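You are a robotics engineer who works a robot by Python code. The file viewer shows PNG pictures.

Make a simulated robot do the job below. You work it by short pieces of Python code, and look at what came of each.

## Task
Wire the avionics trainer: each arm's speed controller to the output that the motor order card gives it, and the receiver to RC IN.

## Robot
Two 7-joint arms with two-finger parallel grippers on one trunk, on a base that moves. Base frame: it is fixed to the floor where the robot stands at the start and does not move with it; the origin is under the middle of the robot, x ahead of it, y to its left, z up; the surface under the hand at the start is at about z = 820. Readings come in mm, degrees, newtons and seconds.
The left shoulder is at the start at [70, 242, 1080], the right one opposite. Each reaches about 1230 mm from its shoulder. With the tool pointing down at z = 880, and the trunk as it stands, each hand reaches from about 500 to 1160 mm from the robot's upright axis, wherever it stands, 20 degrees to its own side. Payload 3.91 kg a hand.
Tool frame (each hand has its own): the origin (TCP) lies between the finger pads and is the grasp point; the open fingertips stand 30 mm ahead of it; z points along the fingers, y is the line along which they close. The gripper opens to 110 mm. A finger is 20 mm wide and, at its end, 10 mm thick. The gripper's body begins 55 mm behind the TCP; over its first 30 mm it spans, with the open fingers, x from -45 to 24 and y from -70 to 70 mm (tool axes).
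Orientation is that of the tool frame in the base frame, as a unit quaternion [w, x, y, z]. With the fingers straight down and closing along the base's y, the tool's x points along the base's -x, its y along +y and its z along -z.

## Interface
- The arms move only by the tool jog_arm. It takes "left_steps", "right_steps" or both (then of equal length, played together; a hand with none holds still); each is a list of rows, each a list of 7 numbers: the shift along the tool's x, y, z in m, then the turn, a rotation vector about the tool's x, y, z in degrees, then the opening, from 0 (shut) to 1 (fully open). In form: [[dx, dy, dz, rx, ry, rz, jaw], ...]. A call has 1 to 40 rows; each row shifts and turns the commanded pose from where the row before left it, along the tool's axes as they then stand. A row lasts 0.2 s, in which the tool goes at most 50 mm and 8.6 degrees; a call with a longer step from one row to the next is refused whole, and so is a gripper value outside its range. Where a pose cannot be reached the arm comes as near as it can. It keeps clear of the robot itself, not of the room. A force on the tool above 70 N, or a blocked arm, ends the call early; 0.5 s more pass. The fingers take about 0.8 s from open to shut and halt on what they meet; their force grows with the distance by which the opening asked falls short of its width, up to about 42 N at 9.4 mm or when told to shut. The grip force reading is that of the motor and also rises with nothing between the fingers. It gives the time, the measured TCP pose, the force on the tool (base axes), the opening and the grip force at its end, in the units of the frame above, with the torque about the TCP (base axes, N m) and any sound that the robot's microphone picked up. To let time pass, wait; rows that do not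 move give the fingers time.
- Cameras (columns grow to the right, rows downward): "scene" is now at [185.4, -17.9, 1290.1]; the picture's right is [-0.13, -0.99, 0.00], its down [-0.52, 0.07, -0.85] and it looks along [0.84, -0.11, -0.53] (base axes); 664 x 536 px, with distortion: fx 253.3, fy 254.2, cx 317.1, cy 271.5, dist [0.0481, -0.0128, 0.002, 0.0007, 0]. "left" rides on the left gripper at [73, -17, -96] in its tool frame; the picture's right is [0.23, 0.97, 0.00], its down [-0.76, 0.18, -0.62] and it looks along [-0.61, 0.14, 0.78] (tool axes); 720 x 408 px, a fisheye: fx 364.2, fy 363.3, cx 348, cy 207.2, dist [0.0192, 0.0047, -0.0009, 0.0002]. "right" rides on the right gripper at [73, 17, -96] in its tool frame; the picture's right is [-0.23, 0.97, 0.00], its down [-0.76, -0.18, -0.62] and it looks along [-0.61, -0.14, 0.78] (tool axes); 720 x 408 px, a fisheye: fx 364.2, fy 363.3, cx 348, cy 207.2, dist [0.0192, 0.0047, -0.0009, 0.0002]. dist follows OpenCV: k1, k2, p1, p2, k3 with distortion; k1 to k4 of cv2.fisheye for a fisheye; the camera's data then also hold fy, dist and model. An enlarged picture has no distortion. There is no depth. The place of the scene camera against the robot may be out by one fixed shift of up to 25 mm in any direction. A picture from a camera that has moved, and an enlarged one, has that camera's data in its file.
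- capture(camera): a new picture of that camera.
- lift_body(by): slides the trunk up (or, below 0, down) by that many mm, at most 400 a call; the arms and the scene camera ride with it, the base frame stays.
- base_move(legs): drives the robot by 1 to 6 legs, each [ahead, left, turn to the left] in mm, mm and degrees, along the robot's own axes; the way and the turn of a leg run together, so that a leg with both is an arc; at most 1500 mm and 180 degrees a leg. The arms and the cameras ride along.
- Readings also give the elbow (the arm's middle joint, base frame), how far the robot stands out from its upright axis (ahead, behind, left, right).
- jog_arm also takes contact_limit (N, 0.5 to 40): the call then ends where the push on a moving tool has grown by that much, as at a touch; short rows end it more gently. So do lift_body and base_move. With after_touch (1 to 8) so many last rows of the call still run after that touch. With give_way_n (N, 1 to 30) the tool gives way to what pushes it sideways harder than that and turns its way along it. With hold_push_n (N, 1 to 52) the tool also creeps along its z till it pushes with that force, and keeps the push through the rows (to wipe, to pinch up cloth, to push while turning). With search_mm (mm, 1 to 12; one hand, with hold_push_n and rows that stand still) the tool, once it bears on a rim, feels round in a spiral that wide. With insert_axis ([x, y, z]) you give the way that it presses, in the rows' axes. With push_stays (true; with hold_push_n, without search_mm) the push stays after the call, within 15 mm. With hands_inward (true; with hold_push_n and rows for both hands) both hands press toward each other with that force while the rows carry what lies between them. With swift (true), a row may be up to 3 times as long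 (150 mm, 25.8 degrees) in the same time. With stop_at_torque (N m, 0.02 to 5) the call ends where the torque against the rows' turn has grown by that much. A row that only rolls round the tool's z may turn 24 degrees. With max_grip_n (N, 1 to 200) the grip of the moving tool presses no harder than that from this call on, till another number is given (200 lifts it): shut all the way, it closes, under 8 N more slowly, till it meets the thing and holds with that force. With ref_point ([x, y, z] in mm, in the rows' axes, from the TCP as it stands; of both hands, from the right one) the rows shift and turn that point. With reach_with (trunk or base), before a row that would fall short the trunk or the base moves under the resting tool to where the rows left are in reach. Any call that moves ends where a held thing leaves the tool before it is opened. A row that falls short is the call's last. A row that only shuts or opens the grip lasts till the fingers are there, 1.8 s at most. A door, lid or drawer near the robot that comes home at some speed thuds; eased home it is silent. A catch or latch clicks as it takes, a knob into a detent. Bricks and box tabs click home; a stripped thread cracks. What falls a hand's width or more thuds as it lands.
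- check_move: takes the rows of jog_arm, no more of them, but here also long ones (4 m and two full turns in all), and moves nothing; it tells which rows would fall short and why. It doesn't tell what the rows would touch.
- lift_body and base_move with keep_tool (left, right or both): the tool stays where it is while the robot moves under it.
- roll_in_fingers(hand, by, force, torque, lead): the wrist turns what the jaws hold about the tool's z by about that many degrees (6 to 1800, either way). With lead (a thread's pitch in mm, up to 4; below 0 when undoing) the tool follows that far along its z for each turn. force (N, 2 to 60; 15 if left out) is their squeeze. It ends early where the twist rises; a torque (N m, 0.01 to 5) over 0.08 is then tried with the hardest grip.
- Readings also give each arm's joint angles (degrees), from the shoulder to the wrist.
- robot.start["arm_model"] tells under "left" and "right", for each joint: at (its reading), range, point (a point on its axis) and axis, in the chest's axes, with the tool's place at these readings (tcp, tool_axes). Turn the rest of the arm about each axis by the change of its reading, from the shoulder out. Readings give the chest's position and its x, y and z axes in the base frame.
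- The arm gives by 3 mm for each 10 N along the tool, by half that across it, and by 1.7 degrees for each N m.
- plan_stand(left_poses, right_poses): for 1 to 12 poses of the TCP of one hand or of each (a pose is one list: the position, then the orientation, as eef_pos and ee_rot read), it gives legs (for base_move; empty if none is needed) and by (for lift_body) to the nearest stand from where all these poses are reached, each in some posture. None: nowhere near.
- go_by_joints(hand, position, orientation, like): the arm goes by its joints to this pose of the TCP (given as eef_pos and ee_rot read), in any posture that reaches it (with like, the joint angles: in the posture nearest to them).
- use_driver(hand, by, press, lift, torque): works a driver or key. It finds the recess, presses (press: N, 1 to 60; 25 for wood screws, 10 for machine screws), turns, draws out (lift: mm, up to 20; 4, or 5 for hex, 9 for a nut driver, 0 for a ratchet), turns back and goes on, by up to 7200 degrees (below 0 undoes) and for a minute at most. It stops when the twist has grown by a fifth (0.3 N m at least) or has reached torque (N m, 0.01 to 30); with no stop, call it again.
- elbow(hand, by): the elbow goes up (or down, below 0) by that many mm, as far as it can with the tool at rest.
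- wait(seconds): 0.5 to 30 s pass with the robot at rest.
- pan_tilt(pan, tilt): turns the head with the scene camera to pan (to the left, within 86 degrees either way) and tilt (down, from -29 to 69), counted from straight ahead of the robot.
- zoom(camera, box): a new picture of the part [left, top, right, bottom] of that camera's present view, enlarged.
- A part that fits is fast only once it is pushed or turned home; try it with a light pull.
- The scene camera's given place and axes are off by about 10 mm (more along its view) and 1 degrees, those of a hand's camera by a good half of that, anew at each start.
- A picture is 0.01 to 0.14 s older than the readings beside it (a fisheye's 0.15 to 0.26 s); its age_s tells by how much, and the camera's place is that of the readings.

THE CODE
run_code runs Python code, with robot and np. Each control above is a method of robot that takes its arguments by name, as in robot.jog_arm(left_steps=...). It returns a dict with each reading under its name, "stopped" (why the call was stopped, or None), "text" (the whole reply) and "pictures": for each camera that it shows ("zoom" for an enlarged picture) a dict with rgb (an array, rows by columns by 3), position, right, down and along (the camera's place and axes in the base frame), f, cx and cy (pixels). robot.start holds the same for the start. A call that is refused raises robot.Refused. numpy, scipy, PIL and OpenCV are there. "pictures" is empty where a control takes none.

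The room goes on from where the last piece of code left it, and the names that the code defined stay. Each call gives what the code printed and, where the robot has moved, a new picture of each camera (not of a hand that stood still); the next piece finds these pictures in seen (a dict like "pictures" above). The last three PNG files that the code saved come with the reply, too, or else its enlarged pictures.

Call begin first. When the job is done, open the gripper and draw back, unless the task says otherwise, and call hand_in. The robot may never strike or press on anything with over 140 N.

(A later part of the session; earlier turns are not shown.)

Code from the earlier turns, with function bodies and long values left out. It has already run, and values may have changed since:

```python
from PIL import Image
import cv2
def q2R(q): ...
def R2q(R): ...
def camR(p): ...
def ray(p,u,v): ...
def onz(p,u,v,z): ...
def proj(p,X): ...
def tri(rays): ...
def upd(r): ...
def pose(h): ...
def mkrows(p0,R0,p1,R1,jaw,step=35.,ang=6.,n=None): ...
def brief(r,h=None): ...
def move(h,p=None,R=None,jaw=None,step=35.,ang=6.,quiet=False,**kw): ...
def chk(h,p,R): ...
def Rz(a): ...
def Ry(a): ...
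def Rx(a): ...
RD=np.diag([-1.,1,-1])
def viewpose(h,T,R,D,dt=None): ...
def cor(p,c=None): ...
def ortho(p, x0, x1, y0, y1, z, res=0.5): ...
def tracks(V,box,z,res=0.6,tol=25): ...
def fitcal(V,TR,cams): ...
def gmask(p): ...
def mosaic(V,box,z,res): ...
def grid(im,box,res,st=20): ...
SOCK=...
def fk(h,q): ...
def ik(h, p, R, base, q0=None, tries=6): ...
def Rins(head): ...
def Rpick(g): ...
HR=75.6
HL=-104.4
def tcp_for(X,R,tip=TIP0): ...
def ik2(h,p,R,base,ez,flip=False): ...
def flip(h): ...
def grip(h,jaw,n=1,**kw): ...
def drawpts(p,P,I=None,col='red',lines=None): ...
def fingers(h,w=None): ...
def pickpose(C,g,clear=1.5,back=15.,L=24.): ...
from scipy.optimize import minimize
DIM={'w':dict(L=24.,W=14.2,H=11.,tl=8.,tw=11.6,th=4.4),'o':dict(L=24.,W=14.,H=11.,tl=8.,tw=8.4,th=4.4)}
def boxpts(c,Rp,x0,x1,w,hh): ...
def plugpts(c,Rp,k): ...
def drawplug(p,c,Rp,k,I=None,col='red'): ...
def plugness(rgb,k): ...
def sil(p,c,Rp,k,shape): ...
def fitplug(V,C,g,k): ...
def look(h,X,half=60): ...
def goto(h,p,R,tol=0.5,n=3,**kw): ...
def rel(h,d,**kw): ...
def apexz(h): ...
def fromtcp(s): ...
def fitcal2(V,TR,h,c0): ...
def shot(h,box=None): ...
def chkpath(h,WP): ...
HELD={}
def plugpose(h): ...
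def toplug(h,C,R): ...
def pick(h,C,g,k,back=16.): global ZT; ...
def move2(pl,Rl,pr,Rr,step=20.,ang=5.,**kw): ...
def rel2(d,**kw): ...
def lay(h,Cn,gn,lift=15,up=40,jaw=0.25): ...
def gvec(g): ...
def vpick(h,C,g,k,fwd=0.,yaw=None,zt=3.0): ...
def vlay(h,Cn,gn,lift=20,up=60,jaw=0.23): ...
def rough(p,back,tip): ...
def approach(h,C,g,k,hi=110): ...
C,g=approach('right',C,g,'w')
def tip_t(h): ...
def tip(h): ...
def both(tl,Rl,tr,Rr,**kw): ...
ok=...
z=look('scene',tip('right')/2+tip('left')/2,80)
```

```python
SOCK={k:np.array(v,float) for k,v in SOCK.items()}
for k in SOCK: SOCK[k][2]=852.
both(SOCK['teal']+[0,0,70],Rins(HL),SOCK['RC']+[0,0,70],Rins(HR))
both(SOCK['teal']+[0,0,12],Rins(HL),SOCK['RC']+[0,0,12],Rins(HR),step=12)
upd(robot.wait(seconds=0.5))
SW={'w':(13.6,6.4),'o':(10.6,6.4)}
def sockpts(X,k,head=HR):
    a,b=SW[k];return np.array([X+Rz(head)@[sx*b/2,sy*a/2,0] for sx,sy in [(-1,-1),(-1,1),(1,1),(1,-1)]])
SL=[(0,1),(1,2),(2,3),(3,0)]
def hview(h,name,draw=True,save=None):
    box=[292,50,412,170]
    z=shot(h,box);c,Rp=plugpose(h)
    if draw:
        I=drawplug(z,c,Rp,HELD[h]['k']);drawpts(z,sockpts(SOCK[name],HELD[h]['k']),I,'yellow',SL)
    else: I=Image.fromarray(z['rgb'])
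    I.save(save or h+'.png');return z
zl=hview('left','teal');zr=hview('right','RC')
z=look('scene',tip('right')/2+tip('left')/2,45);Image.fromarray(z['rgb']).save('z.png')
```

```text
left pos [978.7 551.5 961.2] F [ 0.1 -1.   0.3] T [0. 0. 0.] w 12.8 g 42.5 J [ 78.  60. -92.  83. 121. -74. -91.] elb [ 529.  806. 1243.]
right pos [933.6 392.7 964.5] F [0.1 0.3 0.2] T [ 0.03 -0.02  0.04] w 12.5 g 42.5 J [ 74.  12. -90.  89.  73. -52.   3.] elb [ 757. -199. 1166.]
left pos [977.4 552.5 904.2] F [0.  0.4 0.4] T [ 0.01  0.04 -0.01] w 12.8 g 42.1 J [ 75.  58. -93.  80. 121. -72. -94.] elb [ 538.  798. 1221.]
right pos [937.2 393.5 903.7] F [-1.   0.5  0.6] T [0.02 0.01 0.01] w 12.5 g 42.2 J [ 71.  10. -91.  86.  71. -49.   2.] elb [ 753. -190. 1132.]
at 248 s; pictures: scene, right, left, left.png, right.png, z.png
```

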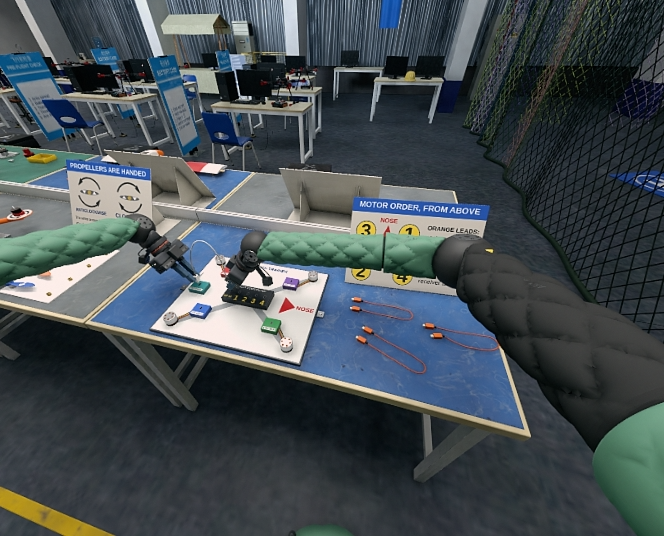

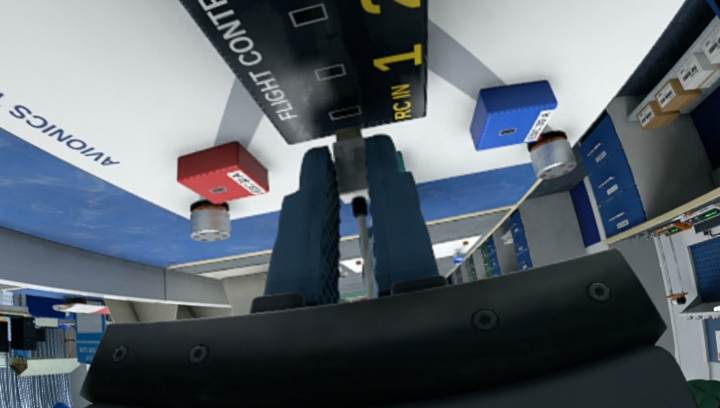

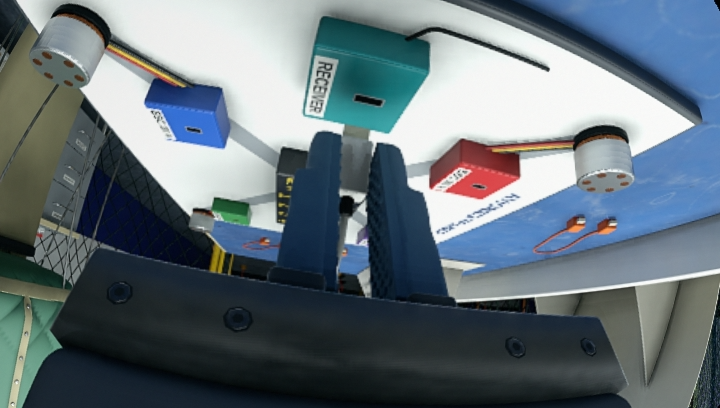

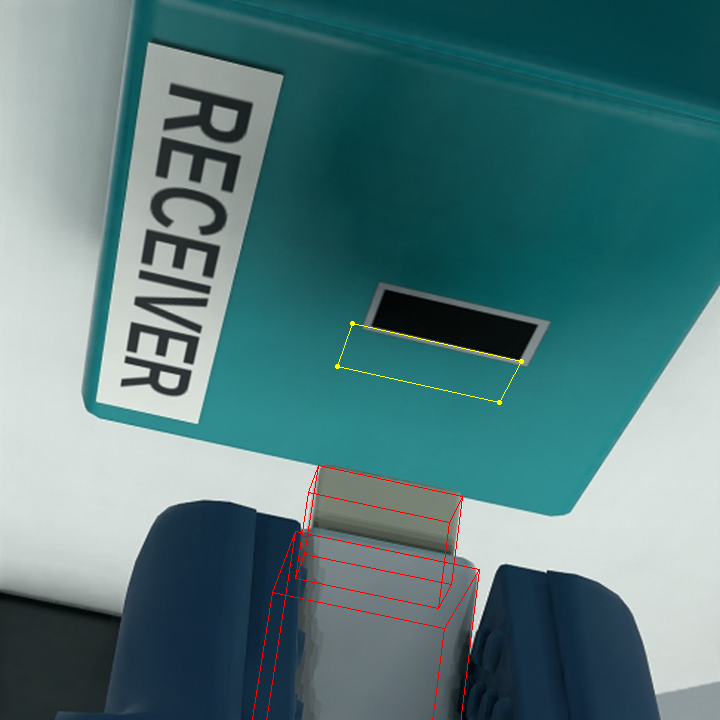

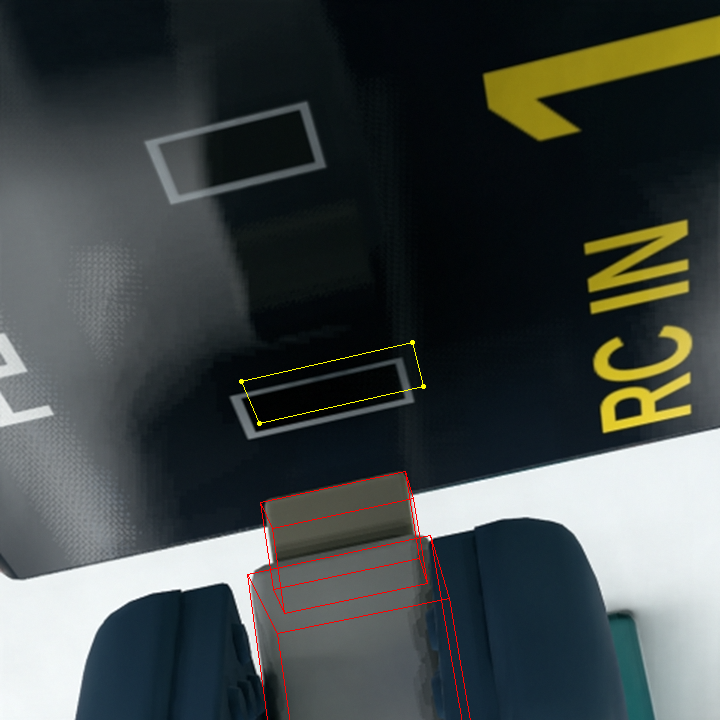

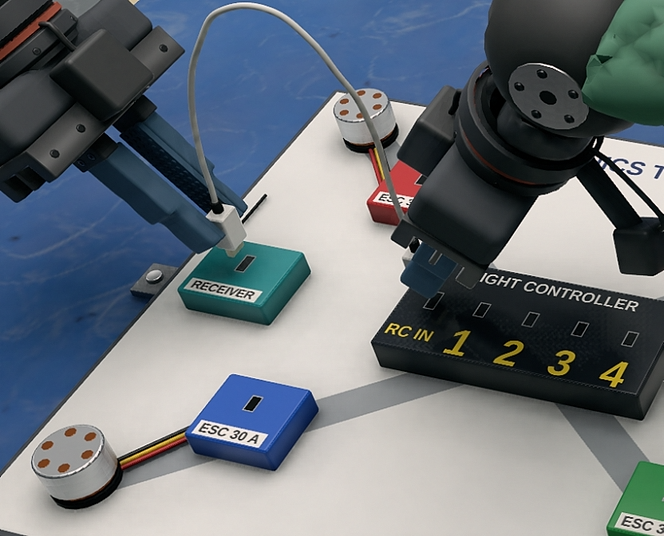

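```python
HEAD={'left':HL,'right':HR}
def fitsock(z,X,k,rng=8):
    q=cor(z);Gi=cv2.GaussianBlur(np.log(z['rgb'].min(2).astype(np.float32)+12),(0,0),1.2)
    a,b=SW[k];t=np.linspace(-1,1,15)
    def ring(a,b): return np.r_[np.c_[np.full(15,-b/2),t*a/2],np.c_[np.full(15,b/2),t*a/2],np.c_[t[::2]*b/2,np.full(8,-a/2)],np.c_[t[::2]*b/2,np.full(8,a/2)]]
    P=np.vstack([ring(a-.8,b-.8),ring(a-2.6,b-2.8),ring(a+1.0,b+1.4)]);P=np.c_[P,np.zeros(len(P))]
    def cost(x):
        uv=proj(q,P@Rz(x[2]).T+[x[0],x[1],X[2]]).astype(np.float32)
        v=cv2.remap(Gi,uv[None,:,0].copy(),uv[None,:,1].copy(),cv2.INTER_LINEAR,borderMode=cv2.BORDER_REPLICATE)[0].reshape(3,-1)
        return -np.mean(np.tanh(2*np.minimum(v[0]-v[1],v[0]-v[2])))
    st=min([np.array([X[0]+i,X[1]+j,HR]) for i in np.arange(-rng,rng+.1,.4) for j in np.arange(-rng,rng+.1,.4)],key=cost)
    s=minimize(cost,st,method='Nelder-Mead',options=dict(initial_simplex=np.vstack([st,st+np.diag([.3,.3,1.5])]),xatol=.01,fatol=1e-4))
    return np.array([s.x[0],s.x[1],X[2]]),s.x[2],-s.fun
def tipto(h,X,R=None,**kw):
    R=Rins(HEAD[h]) if R is None else R
    return move(h,np.array(X,float)-R@tip_t(h),R,quiet=True,**kw)
def measure(h,name,save=None):
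    z=shot(h,[292,50,412,170]);k=HELD[h]['k']
    X,yaw,sc=fitsock(z,SOCK[name],k)
    c,Rp=plugpose(h);I=drawplug(z,c,Rp,k);drawpts(z,sockpts(X,k,yaw),I,'yellow',SL);I.save(save or h+'.png')
    e=Rz(HEAD[h]).T@(X-tip(h));print(h,name,'socket',X,'yaw',round(yaw,1),'score',round(sc,2),'socket-tip (fwd,left,up)',e)
    return X,yaw,sc
def feel(h,name,off=9):
    tipto(h,SOCK[name]+gvec(HEAD[h])*off+[0,0,6],step=5)
    r=rel(h,[0,0,-14],step=0.7,contact_limit=2.5,quiet=True)
    print('tip at touch',tip(h))
    if r['stopped']: SOCK[name][2]=tip(h)[2]
    X,yaw,sc=measure(h,name)
    if sc>0.4: SOCK[name]=X
    rel(h,[0,0,4],quiet=True)
feel('left','teal',6);feel('right','RC',8)
```

```text
left pos [979.8 545.8 889.4] F [-0.8  0.   0.5] T [-0.02  0.01  0.01] w 12.8 g 41.9 J [ 73.  58. -92.  79. 121. -71. -95.] elb [ 543.  792. 1212.]
STOPPED stopped in row 15 (left hand): the force on the tool changed by as much as was asked; the commanded pose now lies on the row's line, as far along as the tool got
   err [ 0.7 -0.7  5.4] [ 0.02  0.15 -0.05]
tip at touch [974.54 525.57 849.7 ]
left teal socket [976.88 533.72 849.7 ] yaw 75.3 score 0.95 socket-tip (fwd,left,up) [-8.48  0.24  0.  ]
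right pos [938.  401.9 894.4] F [-0.2 -0.1  0.4] T [-0.02  0.01 -0.02] w 12.5 g 42.2 J [ 71.  10. -92.  84.  71. -48.   1.] elb [ 748. -180. 1127.]
STOPPED stopped in row 9 (right hand): the force on the tool changed by as much as was asked; the commanded pose now lies on the row's line, as far along as the tool got
   err [ 0.1 -1.4  8.2] [-0.03  0.2  -0.37]
tip at touch [943.41 422.88 852.59]
right RC socket [941.91 413.93 852.59] yaw 75.5 score 0.98 socket-tip (fwd,left,up) [-9.04 -0.77  0.  ]
at 257 s; pictures: scene, right, left, left.png, right.png
```

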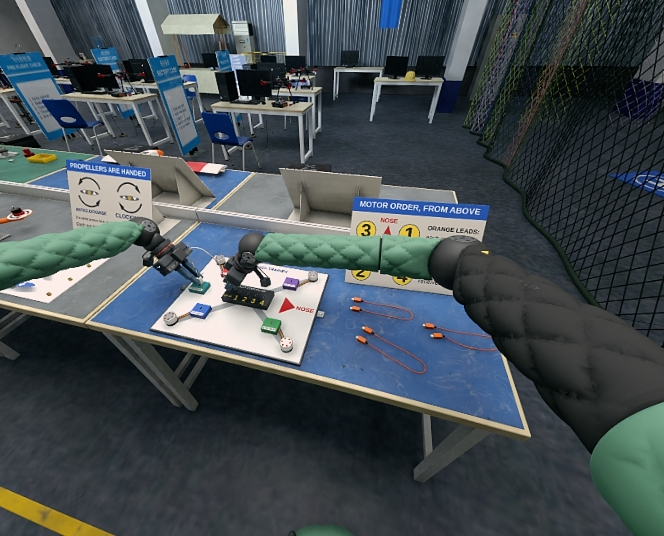

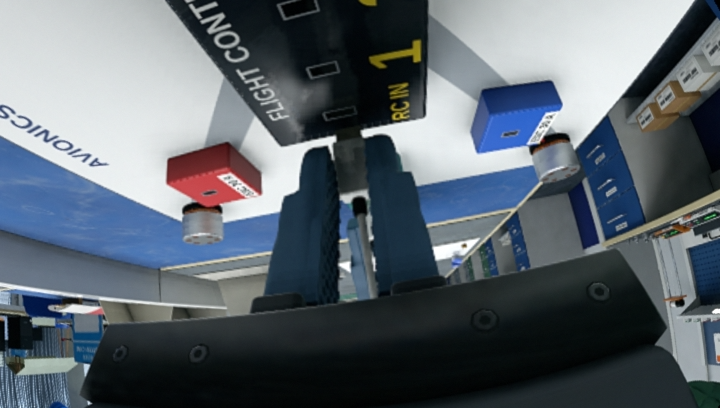

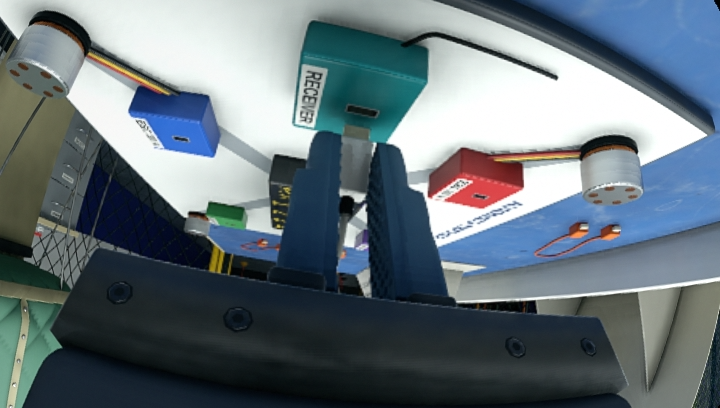

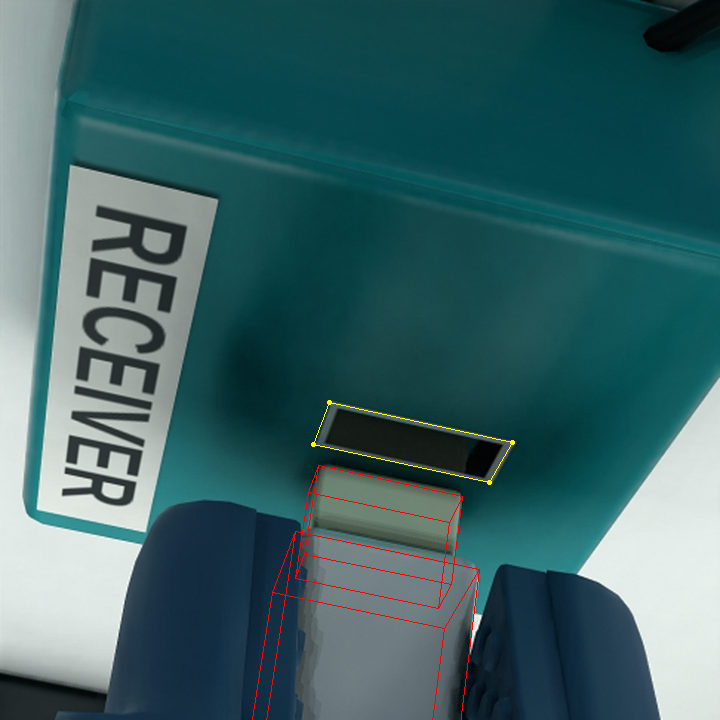

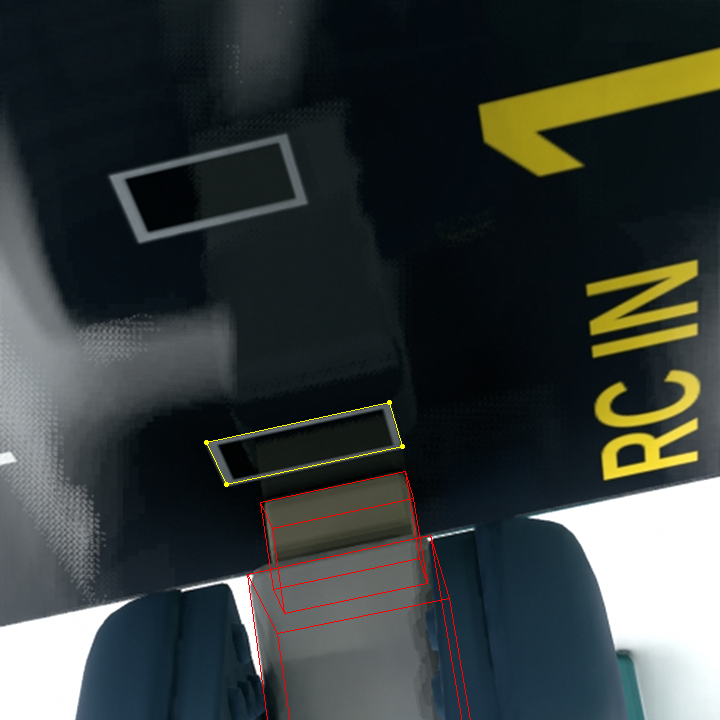

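```python
def align(h,name,hgt=4.,tol=0.45,n=6):
    tipto(h,SOCK[name]+[0,0,hgt],step=4)
    for i in range(n):
        X,yaw,sc=measure(h,name)
        if sc<0.5: return False
        e=X+[0,0,hgt]-tip(h)
        if np.linalg.norm(e[:2])<tol: return True
        p,R=pose(h);move(h,p+e*[.8,.8,.5],Rins(HEAD[h]),quiet=True)
    return True
align('left','teal')
r=rel('left',[0,0,-9],step=0.6,contact_limit=4)
print(tip('left')-SOCK['teal']);hview('left','teal',draw=False,save='l2.png')
```

```text
left teal socket [976.94 537.15 849.7 ] yaw 75.3 score 0.97 socket-tip (fwd,left,up) [-2.81  0.36 -4.35]
left teal socket [975.81 535.13 849.7 ] yaw 75.1 score 0.94 socket-tip (fwd,left,up) [ 0.65  0.6  -4.65]
left teal socket [978.39 530.92 849.7 ] yaw 75.0 score 0.77 socket-tip (fwd,left,up) [ 2.9   0.95 -5.28]
left teal socket [977.52 532.25 849.7 ] yaw 75.1 score 0.95 socket-tip (fwd,left,up) [-0.15 -1.3  -4.25]
left teal socket [975.37 533.81 849.7 ] yaw 75.6 score 0.94 socket-tip (fwd,left,up) [-0.81 -1.59 -4.76]
left teal socket [976.98 534.46 849.7 ] yaw 74.9 score 0.96 socket-tip (fwd,left,up) [ 0.18  1.6  -4.74]
left pos [982.2 551.8 887.9] F [-0.2 -0.5 -0.4] T [0.01 0.03 0.  ] w 12.8 g 42.0 J [ 73.  57. -91.  78. 120. -72. -95.] elb [ 542.  790. 1205.]
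STOPPED stopped in row 12 (left hand): the force on the tool changed by as much as was asked; the commanded pose now lies on the row's line, as far along as the tool got
   err [-0.4 -2.   3.7] [-0.01  0.13 -0.13]
[ 0.03 -1.69 -1.73]
at 264 s; pictures: scene, left, left.png, l2.png
```

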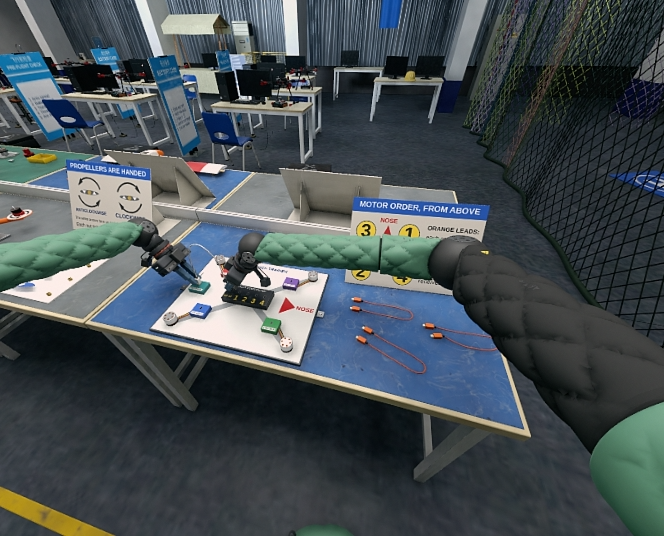

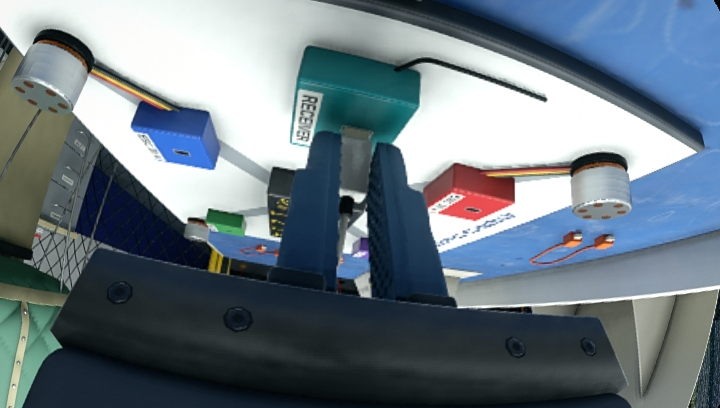

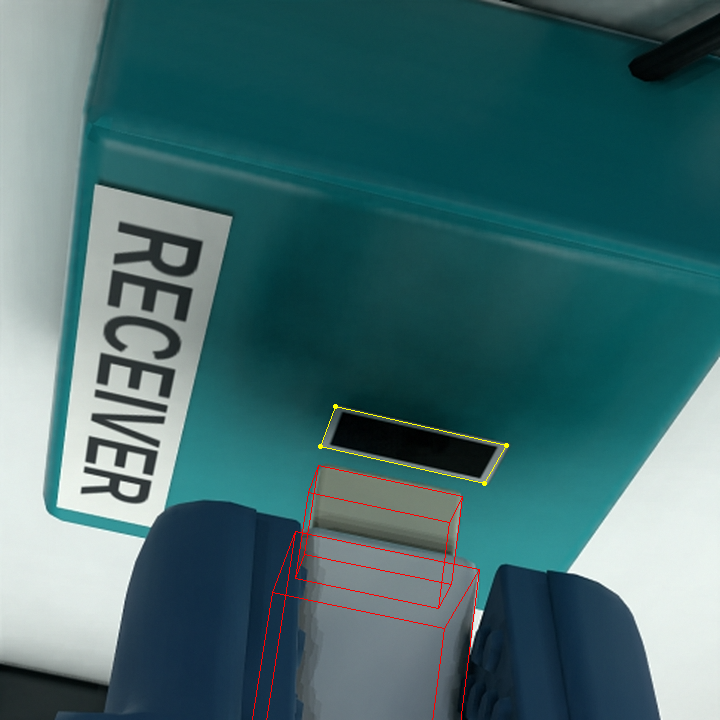

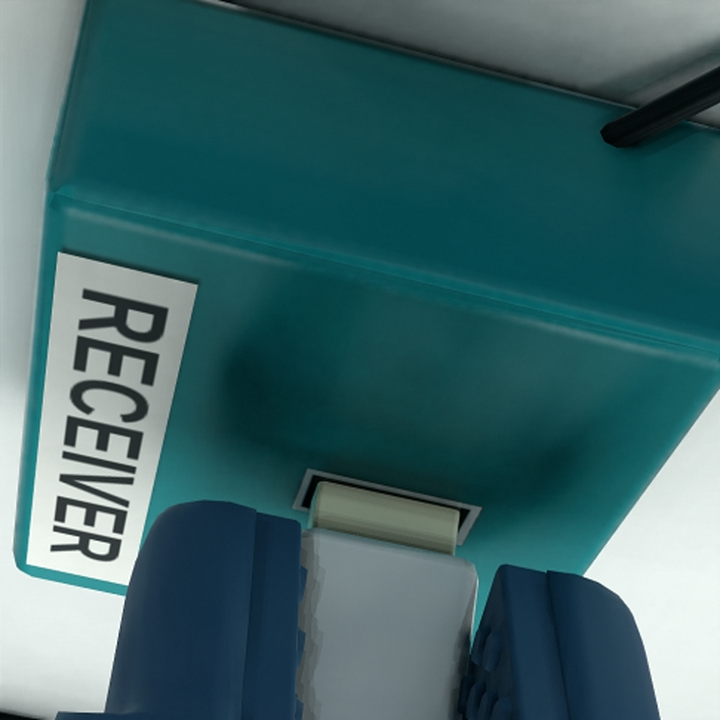

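```python
def push(h,F=15,search=3,n=8):
    ax=HELD[h]['R'][:,0]
    kw=dict(search_mm=search) if search else {}
    r=upd(robot.jog_arm(**{h+'_steps':[[0,0,0,0,0,0,0.0]]*n},hold_push_n=F,insert_axis=[float(a) for a in ax],**kw))
    print([l for l in r['text'].split('\n') if not any(l.startswith(k) for k in ['left_','right_','time','trunk','robot x','stands','chest','head'])]);brief(r,h);return r
r=push('left');print(tip('left')-SOCK['teal']);hview('left','teal',draw=False,save='l2.png')
z=look('scene',tip('left'),20);Image.fromarray(z['rgb']).save('z.png')
```

```text
["left joints allow a turn about the tool's z of: [70.0, -290.0]", 'the left tool went since the first touch: [0.5, 0.8, -5.7]', 'heard: snap', 'stopped in row 8 (left hand): it sank and bears again, or is held from two sides; the commanded pose is now the measured one']
left pos [982.8 554.6 883. ] F [-1.   1.2  1.3] T [ 0.01  0.06 -0.02] w 12.8 g 41.6 J [ 72.  57. -90.  77. 122. -72. -96.] elb [ 545.  788. 1203.]
STOPPED stopped in row 8 (left hand): it sank and bears again, or is held from two sides; the commanded pose is now the measured one
  >> heard: snap
[ 0.49  0.02 -6.05]
at 267 s; pictures: scene, left, l2.png, z.png
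```

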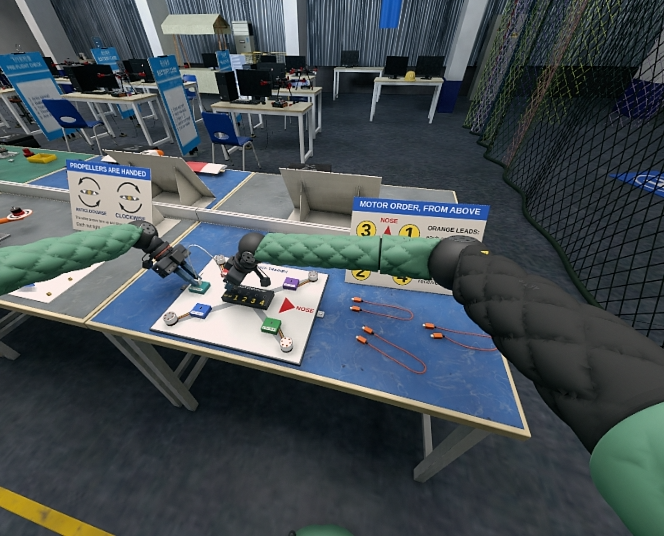

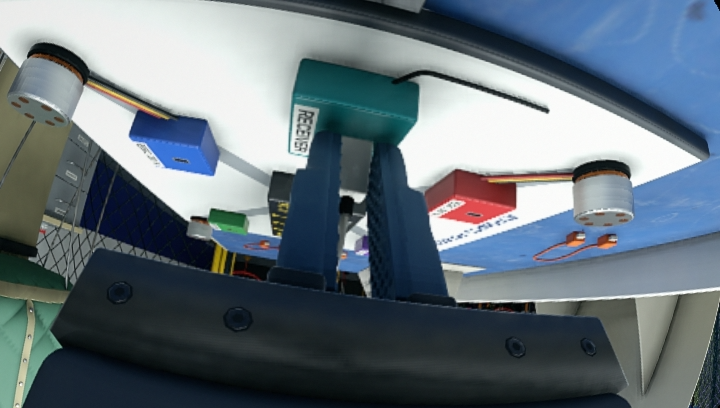

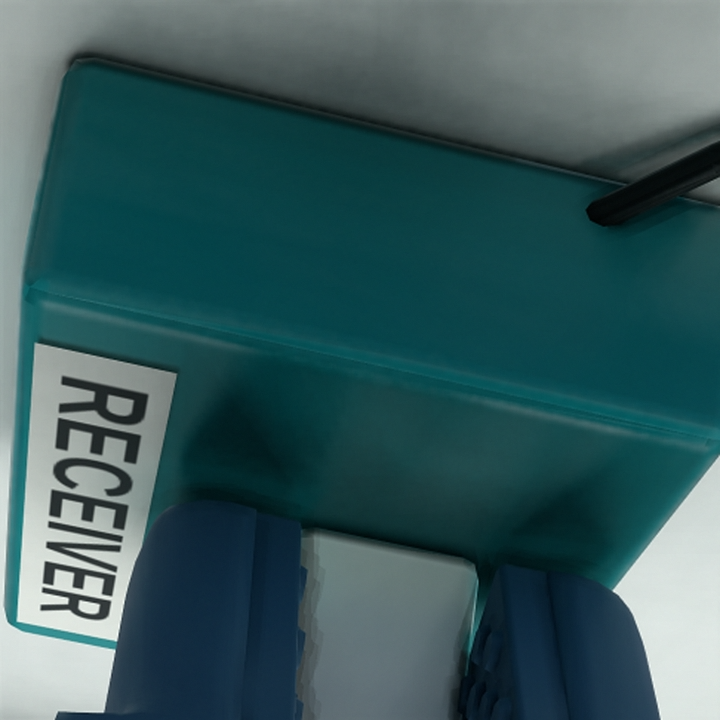

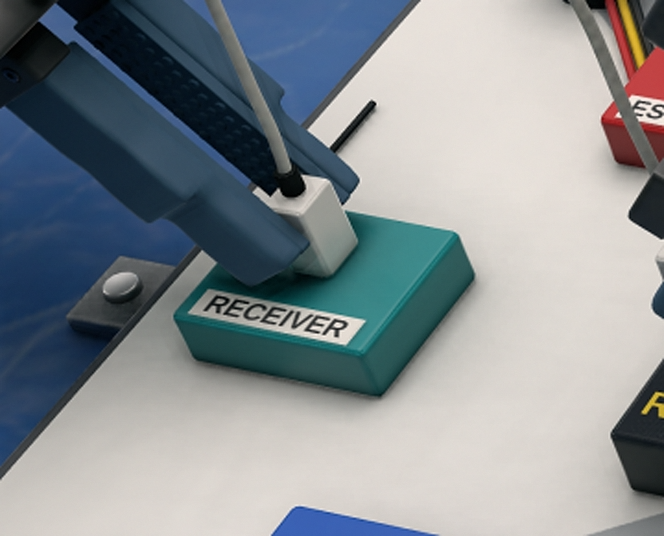

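```python
def tug(h):
    t0=tip(h)
    r=rel(h,[0,0,3],step=0.3,contact_limit=3,quiet=True)
    print('tug: held' if r['stopped'] else 'tug: NO RESISTANCE',tip(h)-t0)
    return bool(r['stopped'])
def release(h,back=45):
    grip(h,0.22);r=upd(robot.wait(seconds=0.5))
    p,R=pose(h);move(h,p-R[:,2]*back,R,step=10)
ok=tug('left');hview('left','teal',draw=False,save='l2.png')
```

```text
left pos [982.7 554.6 883. ] F [-0.9  0.4 -1.2] T [0.02 0.02 0.01] w 12.8 g 42.3 J [ 71.  57. -90.  77. 121. -72. -96.] elb [ 544.  790. 1203.]
STOPPED stopped in row 8 (left hand): the force on the tool changed by as much as was asked; the commanded pose now lies on the row's line, as far along as the tool got
   err [-0.1  0.  -3. ] [ 0.06 -0.14 -0.13]
tug: held [-0.05  0.05 -0.03]
at 269 s; pictures: scene, l2.png
```

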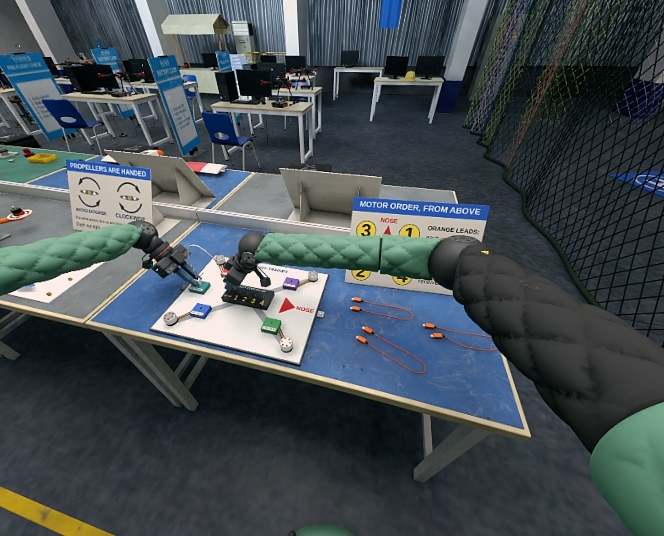

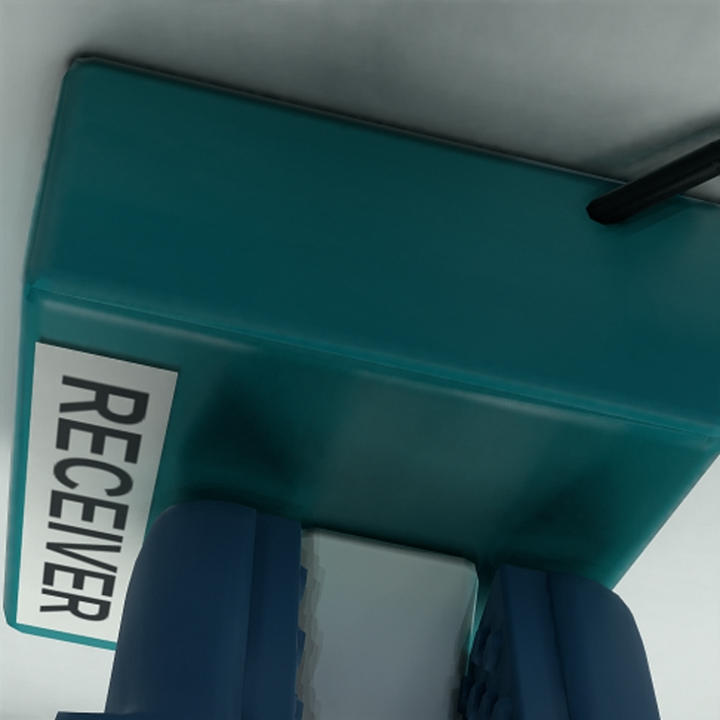

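```python
release('left',70)
align('right','RC',tol=0.8,n=4)
r=rel('right',[0,0,-9],step=0.6,contact_limit=4)
print(tip('right')-SOCK['RC']);hview('right','RC',draw=False,save='r2.png')
```

```text
left pos [994.  592.7 939.1] F [ 0.   0.  -0.9] T [ 0.01  0.02 -0.01] w 23.6 g 0.0 J [ 74.  59. -88.  75. 122. -78. -97.] elb [ 530.  799. 1218.]
   err [ 0.77 -2.17 -0.15] [0. 0. 0.]
right RC socket [943.59 415.09 852.59] yaw 75.8 score 0.74 socket-tip (fwd,left,up) [ 2.45  0.14 -4.  ]
right RC socket [942.37 415.49 852.59] yaw 75.6 score 0.77 socket-tip (fwd,left,up) [ 1.36  0.39 -3.9 ]
right RC socket [942.65 417.36 852.59] yaw 75.4 score 0.97 socket-tip (fwd,left,up) [ 1.34  0.31 -5.  ]
right RC socket [942.   414.06 852.59] yaw 75.3 score 0.98 socket-tip (fwd,left,up) [-2.66 -0.56 -3.1 ]
right pos [936.8 393.  896.1] F [ 0.4 -0.1 -0.4] T [-0.02  0.03 -0.02] w 12.5 g 41.7 J [ 71.  10. -91.  85.  70. -48.   0.] elb [ 747. -191. 1126.]
STOPPED stopped in row 6 (right hand): the force on the tool changed by as much as was asked; the commanded pose now lies on the row's line, as far along as the tool got
   err [-0.2 -0.2  6.3] [0. 0. 0.]
[0.26 0.3  1.82]
at 278 s; pictures: scene, right, left, right.png, r2.png
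```

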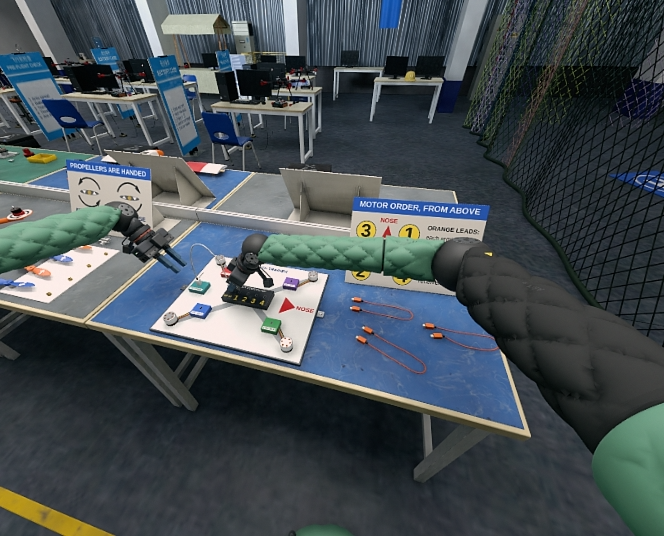

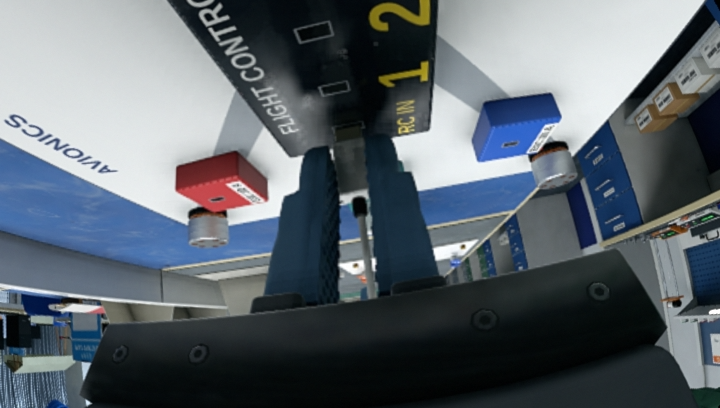

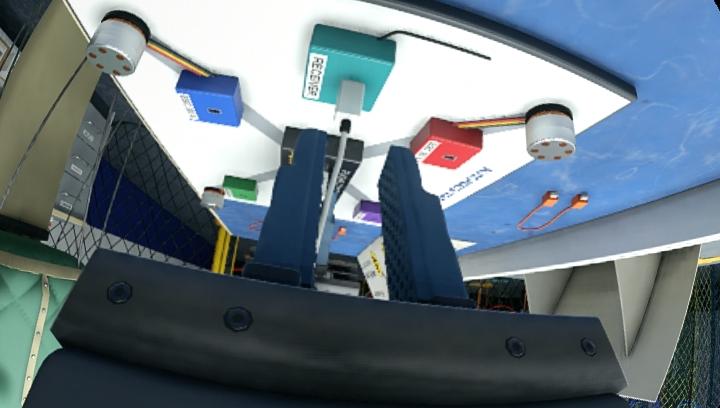

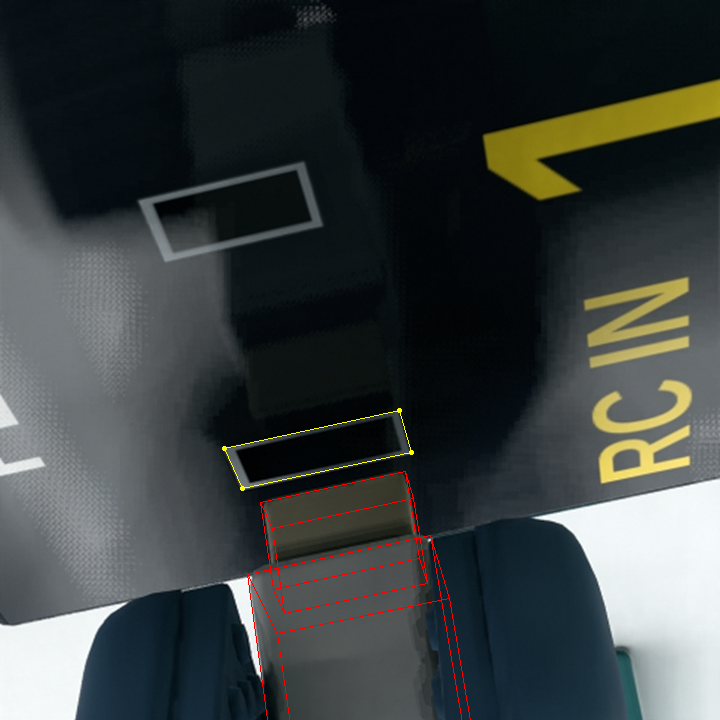

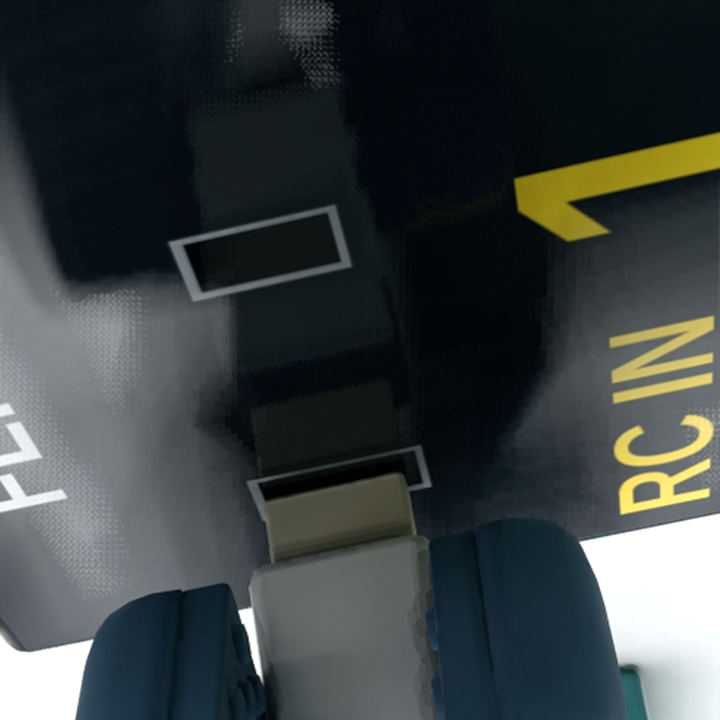

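```python
def nudge(h,f,l,u,**kw):
    return rel(h,Rz(HEAD[h])@[f,l,u],quiet=True,**kw)
nudge('right',0,0,1.0);nudge('right',-1.5,0.3,0)
r=push('right');print(tip('right')-SOCK['RC']);hview('right','RC',draw=False,save='r2.png')
```

```text
["right joints allow a turn about the tool's z of: [200.0, -170.0]", 'the right tool went since the first touch: [0.3, -0.7, -5.7]', 'heard: snap', 'stopped in row 8 (right hand): it sank and bears again, or is held from two sides; the commanded pose is now the measured one']
right pos [936.7 391.7 886.1] F [-1.5 -0.8  3.5] T [-0.01  0.03  0.02] w 12.5 g 41.8 J [ 69.  11. -90.  85.  70. -47.   0.] elb [ 743. -194. 1113.]
STOPPED stopped in row 8 (right hand): it sank and bears again, or is held from two sides; the commanded pose is now the measured one
  >> heard: snap
[ 0.3   0.16 -7.55]
at 282 s; pictures: scene, right, r2.png
```

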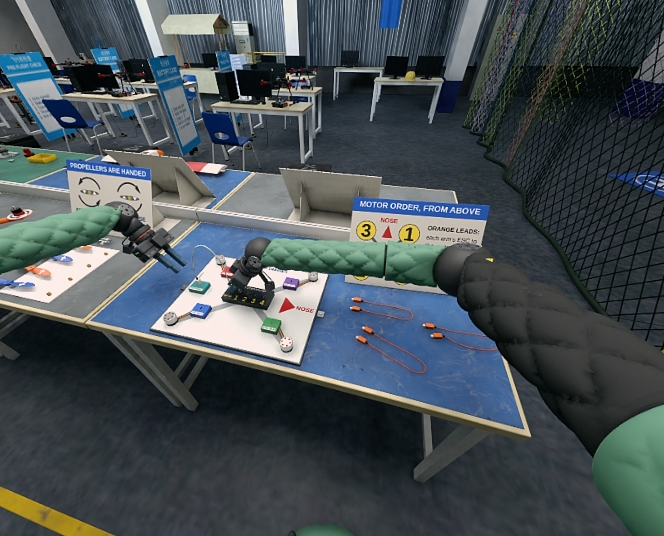

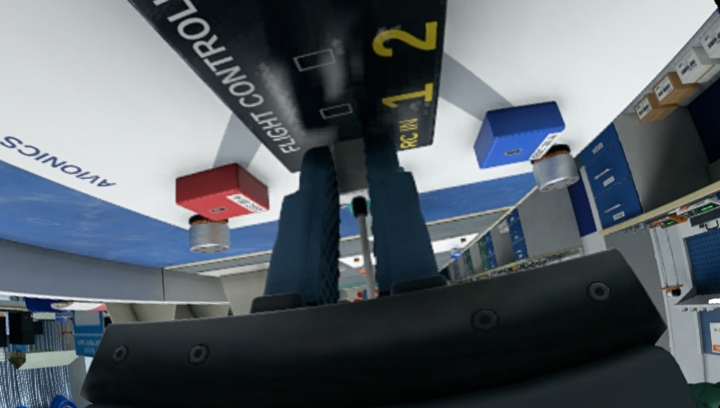

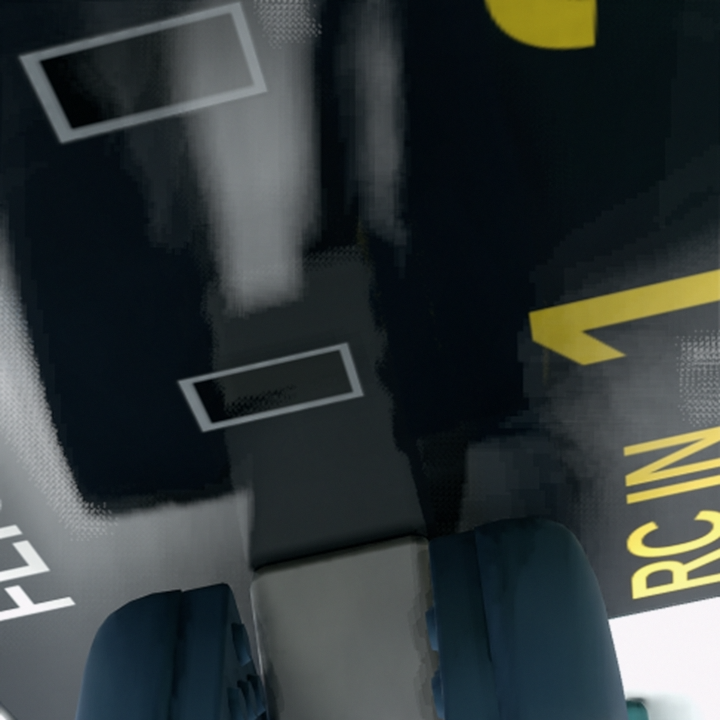

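```python
if tug('right'):
    release('right',90)
    rel('right',[-20,-80,60]);rel('left',[-20,60,80])
z=look('scene',[940,420,880],50);Image.fromarray(z['rgb']).save('z.png')
```

```text
right pos [936.7 391.8 886.2] F [-1.8 -1.6 -1.9] T [-0.1   0.04  0.02] w 12.5 g 42.1 J [ 69.  11. -91.  85.  70. -47.   0.] elb [ 743. -194. 1113.]
STOPPED stopped in row 5 (right hand): the force on the tool changed by as much as was asked; the commanded pose now lies on the row's line, as far along as the tool got
   err [ 0.   0.1 -2.9] [-0.09 -0.07 -0.03]
tug: held [0.06 0.04 0.07]
right pos [924.3 340.2 958.9] F [-0.4  0.3  0.9] T [0.03 0.   0.  ] w 23.7 g 0.1 J [ 73.  18. -88.  95.  71. -51.   3.] elb [ 744. -256. 1151.]
   err [ 0.16 -1.5   0.24] [0. 0. 0.]
right pos [ 903.8  261.3 1019.4] F [ 0.3  0.3 -0.5] T [-0.01  0.02 -0.03] w 23.7 g 0.0 J [ 75.  26. -86. 105.  75. -54.   3.] elb [ 728. -333. 1183.]
   err [-0.5  1.1  0.5] [-0.04 -0.12 -0.12]
left pos [ 972.3  654.3 1020.3] F [-0.1  0.5  1. ] T [0.   0.   0.01] w 23.6 g 0.2 J [ 78.  64. -86.  77. 123. -85. -97.] elb [ 499.  828. 1254.]
   err [-1.8  0.5  2.1] [-0.01 -0.05 -0.15]
at 289 s; pictures: scene, right, left, z.png
```

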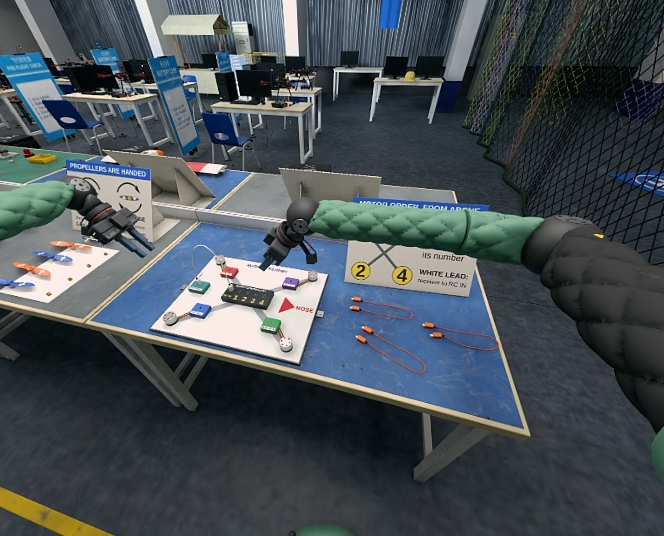

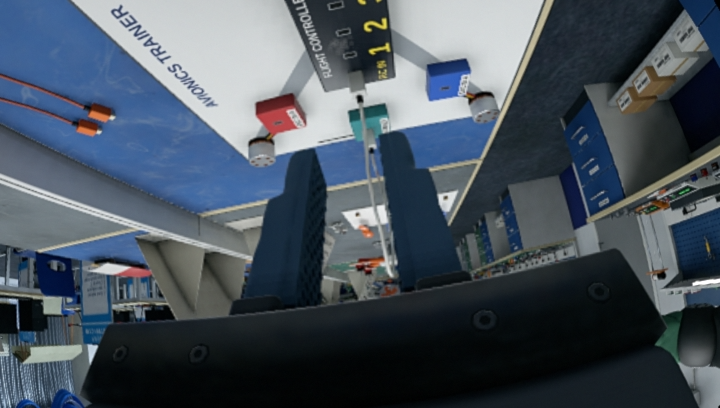

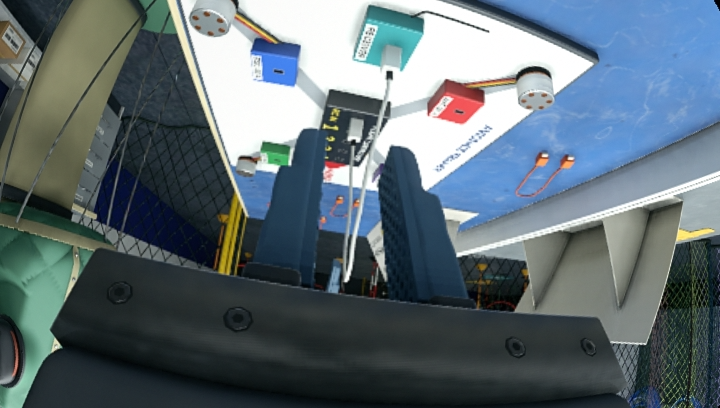

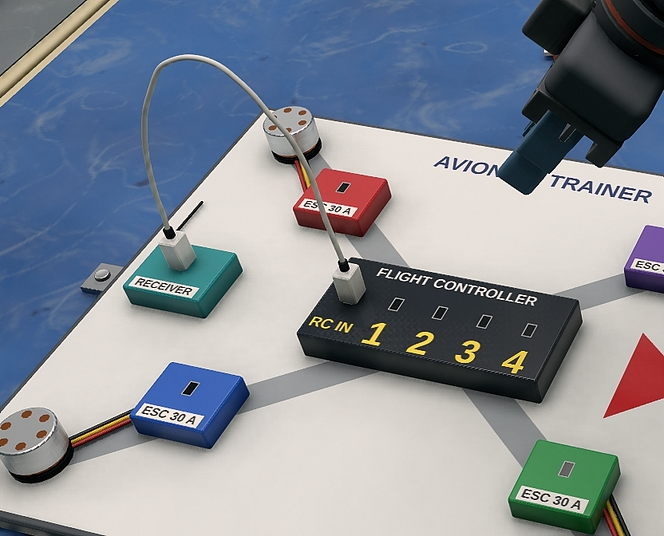

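```python
PL={'a2':([882,-8],77),'b2':([765,-12],52),'c2':([777,-232],88),'d':([1205,318],92)}
for base in [(166,110,0,1315),(166,110,0,1480),(166,-100,0,1400),(120,-250,0,1400),(200,-250,20,1400)]:
    print(base)
    for k,(C,g) in PL.items():
        p,R=pickpose(C,g)
        print('  ',k,'L',[ik2('left',p,R,base,ez,True) for ez in (-200,-80)],'R',ik2('right',p,R,base,-200,True))
```

```text
(166, 110, 0, 1315)
   a2 L [array([  68.,   -3., -103.,   74.,   52., -125.,  -24.]), array([  83.,   -9., -123.,   74.,   77., -110.,  -16.])] R [ 54.  54. -83. 105. 106. -29. 127.]
   b2 L [array([  69.,   -0., -110.,   98.,   43., -125.,  -27.]), array([  83.,   -7., -124.,   98.,   62., -111.,  -15.])] R [  45.   61.  -86.  126.   17.  -26. -138.]
   c2 L [array([  64.,  -30., -105.,   45.,   63., -127.,  -15.]), array([  82.,  -39., -140.,   45.,  108., -109.,  -13.])] R [ 18.  68. -44. 106. 121. -54.  96.]
   d L [None, None] R None
(166, 110, 0, 1480)
   a2 L [array([  69.,  -15., -130.,   56.,   70., -102.,  -20.]), None] R [  62.   45. -109.   90.  157.  -16.   76.]
   b2 L [array([  70.,  -10., -131.,   83.,   53., -105.,  -17.]), array([  84.,  -27., -153.,   83.,   79.,  -84.,   -8.])] R [  59.   51. -117.  110.  -38.  -22.  -79.]
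   c2 L [None, None] R [ 41.  64. -85.  90. 141. -43.  71.]
   d L [None, None] R None
(166, -100, 0, 1400)
   a2 L [array([  69.,   15., -112.,   87.,   49., -115.,  -22.]), array([  84.,    5., -134.,   87.,   71.,  -99.,  -12.])] R [  66.   31. -108.   95.   84.   -9.  159.]
   b2 L [array([  69.,   18., -120.,  109.,   34., -115.,  -24.]), array([  84.,    6., -139.,  109.,   53., -101.,   -9.])] R [  67.   31. -119.  114.  -13.  -40.  -91.]
   c2 L [array([  69.,   -8., -116.,   74.,   74., -118.,   -2.]), array([  83.,  -19., -138.,   74.,   98.,  -99.,   -0.])] R [ 53.  56. -94. 106. 121. -27. 102.]
   d L [None, None] R None
(120, -250, 0, 1400)
   a2 L [array([  67.,   28., -107.,   89.,   39., -111.,  -32.]), array([  83.,   20., -133.,   89.,   60.,  -96.,  -20.])] R [  69.   15. -110.   82.   84.   -9.  167.]
   b2 L [array([  65.,   37., -114.,  112.,   20., -109.,  -38.]), array([  83.,   25., -138.,  112.,   38.,  -98.,  -19.])] R [  69.   14. -118.  102.   -4.  -41.  -89.]
   c2 L [array([  69.,    7., -114.,   84.,   65., -118.,   -6.]), array([  84.,   -3., -135.,   84.,   86., -100.,   -1.])] R [  63.   40. -105.  101.  117.  -18.  115.]
   d L [None, None] R None
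(200, -250, 20, 1400)
   a2 L [array([  69.,    8., -114.,   87.,   39., -111.,  -33.]), array([  84.,   -2., -135.,   87.,   61.,  -96.,  -20.])] R [  63.   41. -106.  103.    8.  -16. -120.]
   b2 L [array([  69.,   16., -122.,  110.,   21., -109.,  -38.]), array([  84.,    4., -140.,  110.,   39.,  -98.,  -19.])] R [  67.   32. -121.  117.  -13.  -59.  -80.]
   c2 L [array([  69.,  -13., -120.,   82.,   65., -118.,   -7.]), array([  83.,  -24., -138.,   82.,   87., -100.,   -3.])] R [ 38.  65. -85. 118.  79. -12. 147.]
   d L [None, None] R None
at 289 s; pictures: none, as the robot has not moved
```

```python
r=upd(robot.lift_body(by=110));print(r['chest position'])
move('right',[720,-100,1120],Rz(40)@Ry(-15)@RD)
move('right',[640,-450,1080],Rz(-40)@Ry(25)@RD)
move('left',[800,500,1160],Rz(-110)@Ry(-10)@RD)
r=upd(robot.elbow(hand='left',by=60));brief(r,'left')
p,R=pickpose([765,-12],52)
print(chkpath('left',[([740,100,1080],Rz(-120)@Ry(20)@RD),(p+[0,0,110],R),(p,R)]))
```

```text
[183.5, 117.7, 1414.7]
right pos [ 718.  -102.  1119.1] F [ 0.2 -0.8 -0.2] T [-0.01  0.   -0.04] w 23.7 g 0.0 J [ 78.  65. -91. 138.  68. -73.  36.] elb [ 498. -600. 1350.]
   err [-2.  -2.  -0.9] [ 0.24 -0.21  0.02]
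right pos [ 640.3 -448.9 1079.3] F [-0.6  0.2 -0.5] T [ 0.   -0.03 -0.01] w 23.7 g 0.0 J [ 68.  93. -87. 117. 105. -84.  60.] elb [ 249. -672. 1412.]
   err [ 0.3  1.1 -0.7] [ 0.16 -0.36  0.16]
left pos [ 801.   500.3 1159.3] F [-1.  -0.8  0.3] T [-0.02 -0.01  0.02] w 23.6 g 0.0 J [ 84.  73. -90. 118.  94. -81. -65.] elb [ 427.  863. 1390.]
   err [ 1.   0.3 -0.7] [0.13 0.05 0.21]
left pos [ 798.5  499.6 1159.8] F [ 0.  -0.7 -0.3] T [-0.03  0.03 -0.03] w 23.6 g 0.1 J [ 105.   72. -114.  119.   98.  -74.  -66.] elb [ 439.  859. 1452.]
(10, 'every row is in reach')
at 302 s; pictures: scene, right, left
```

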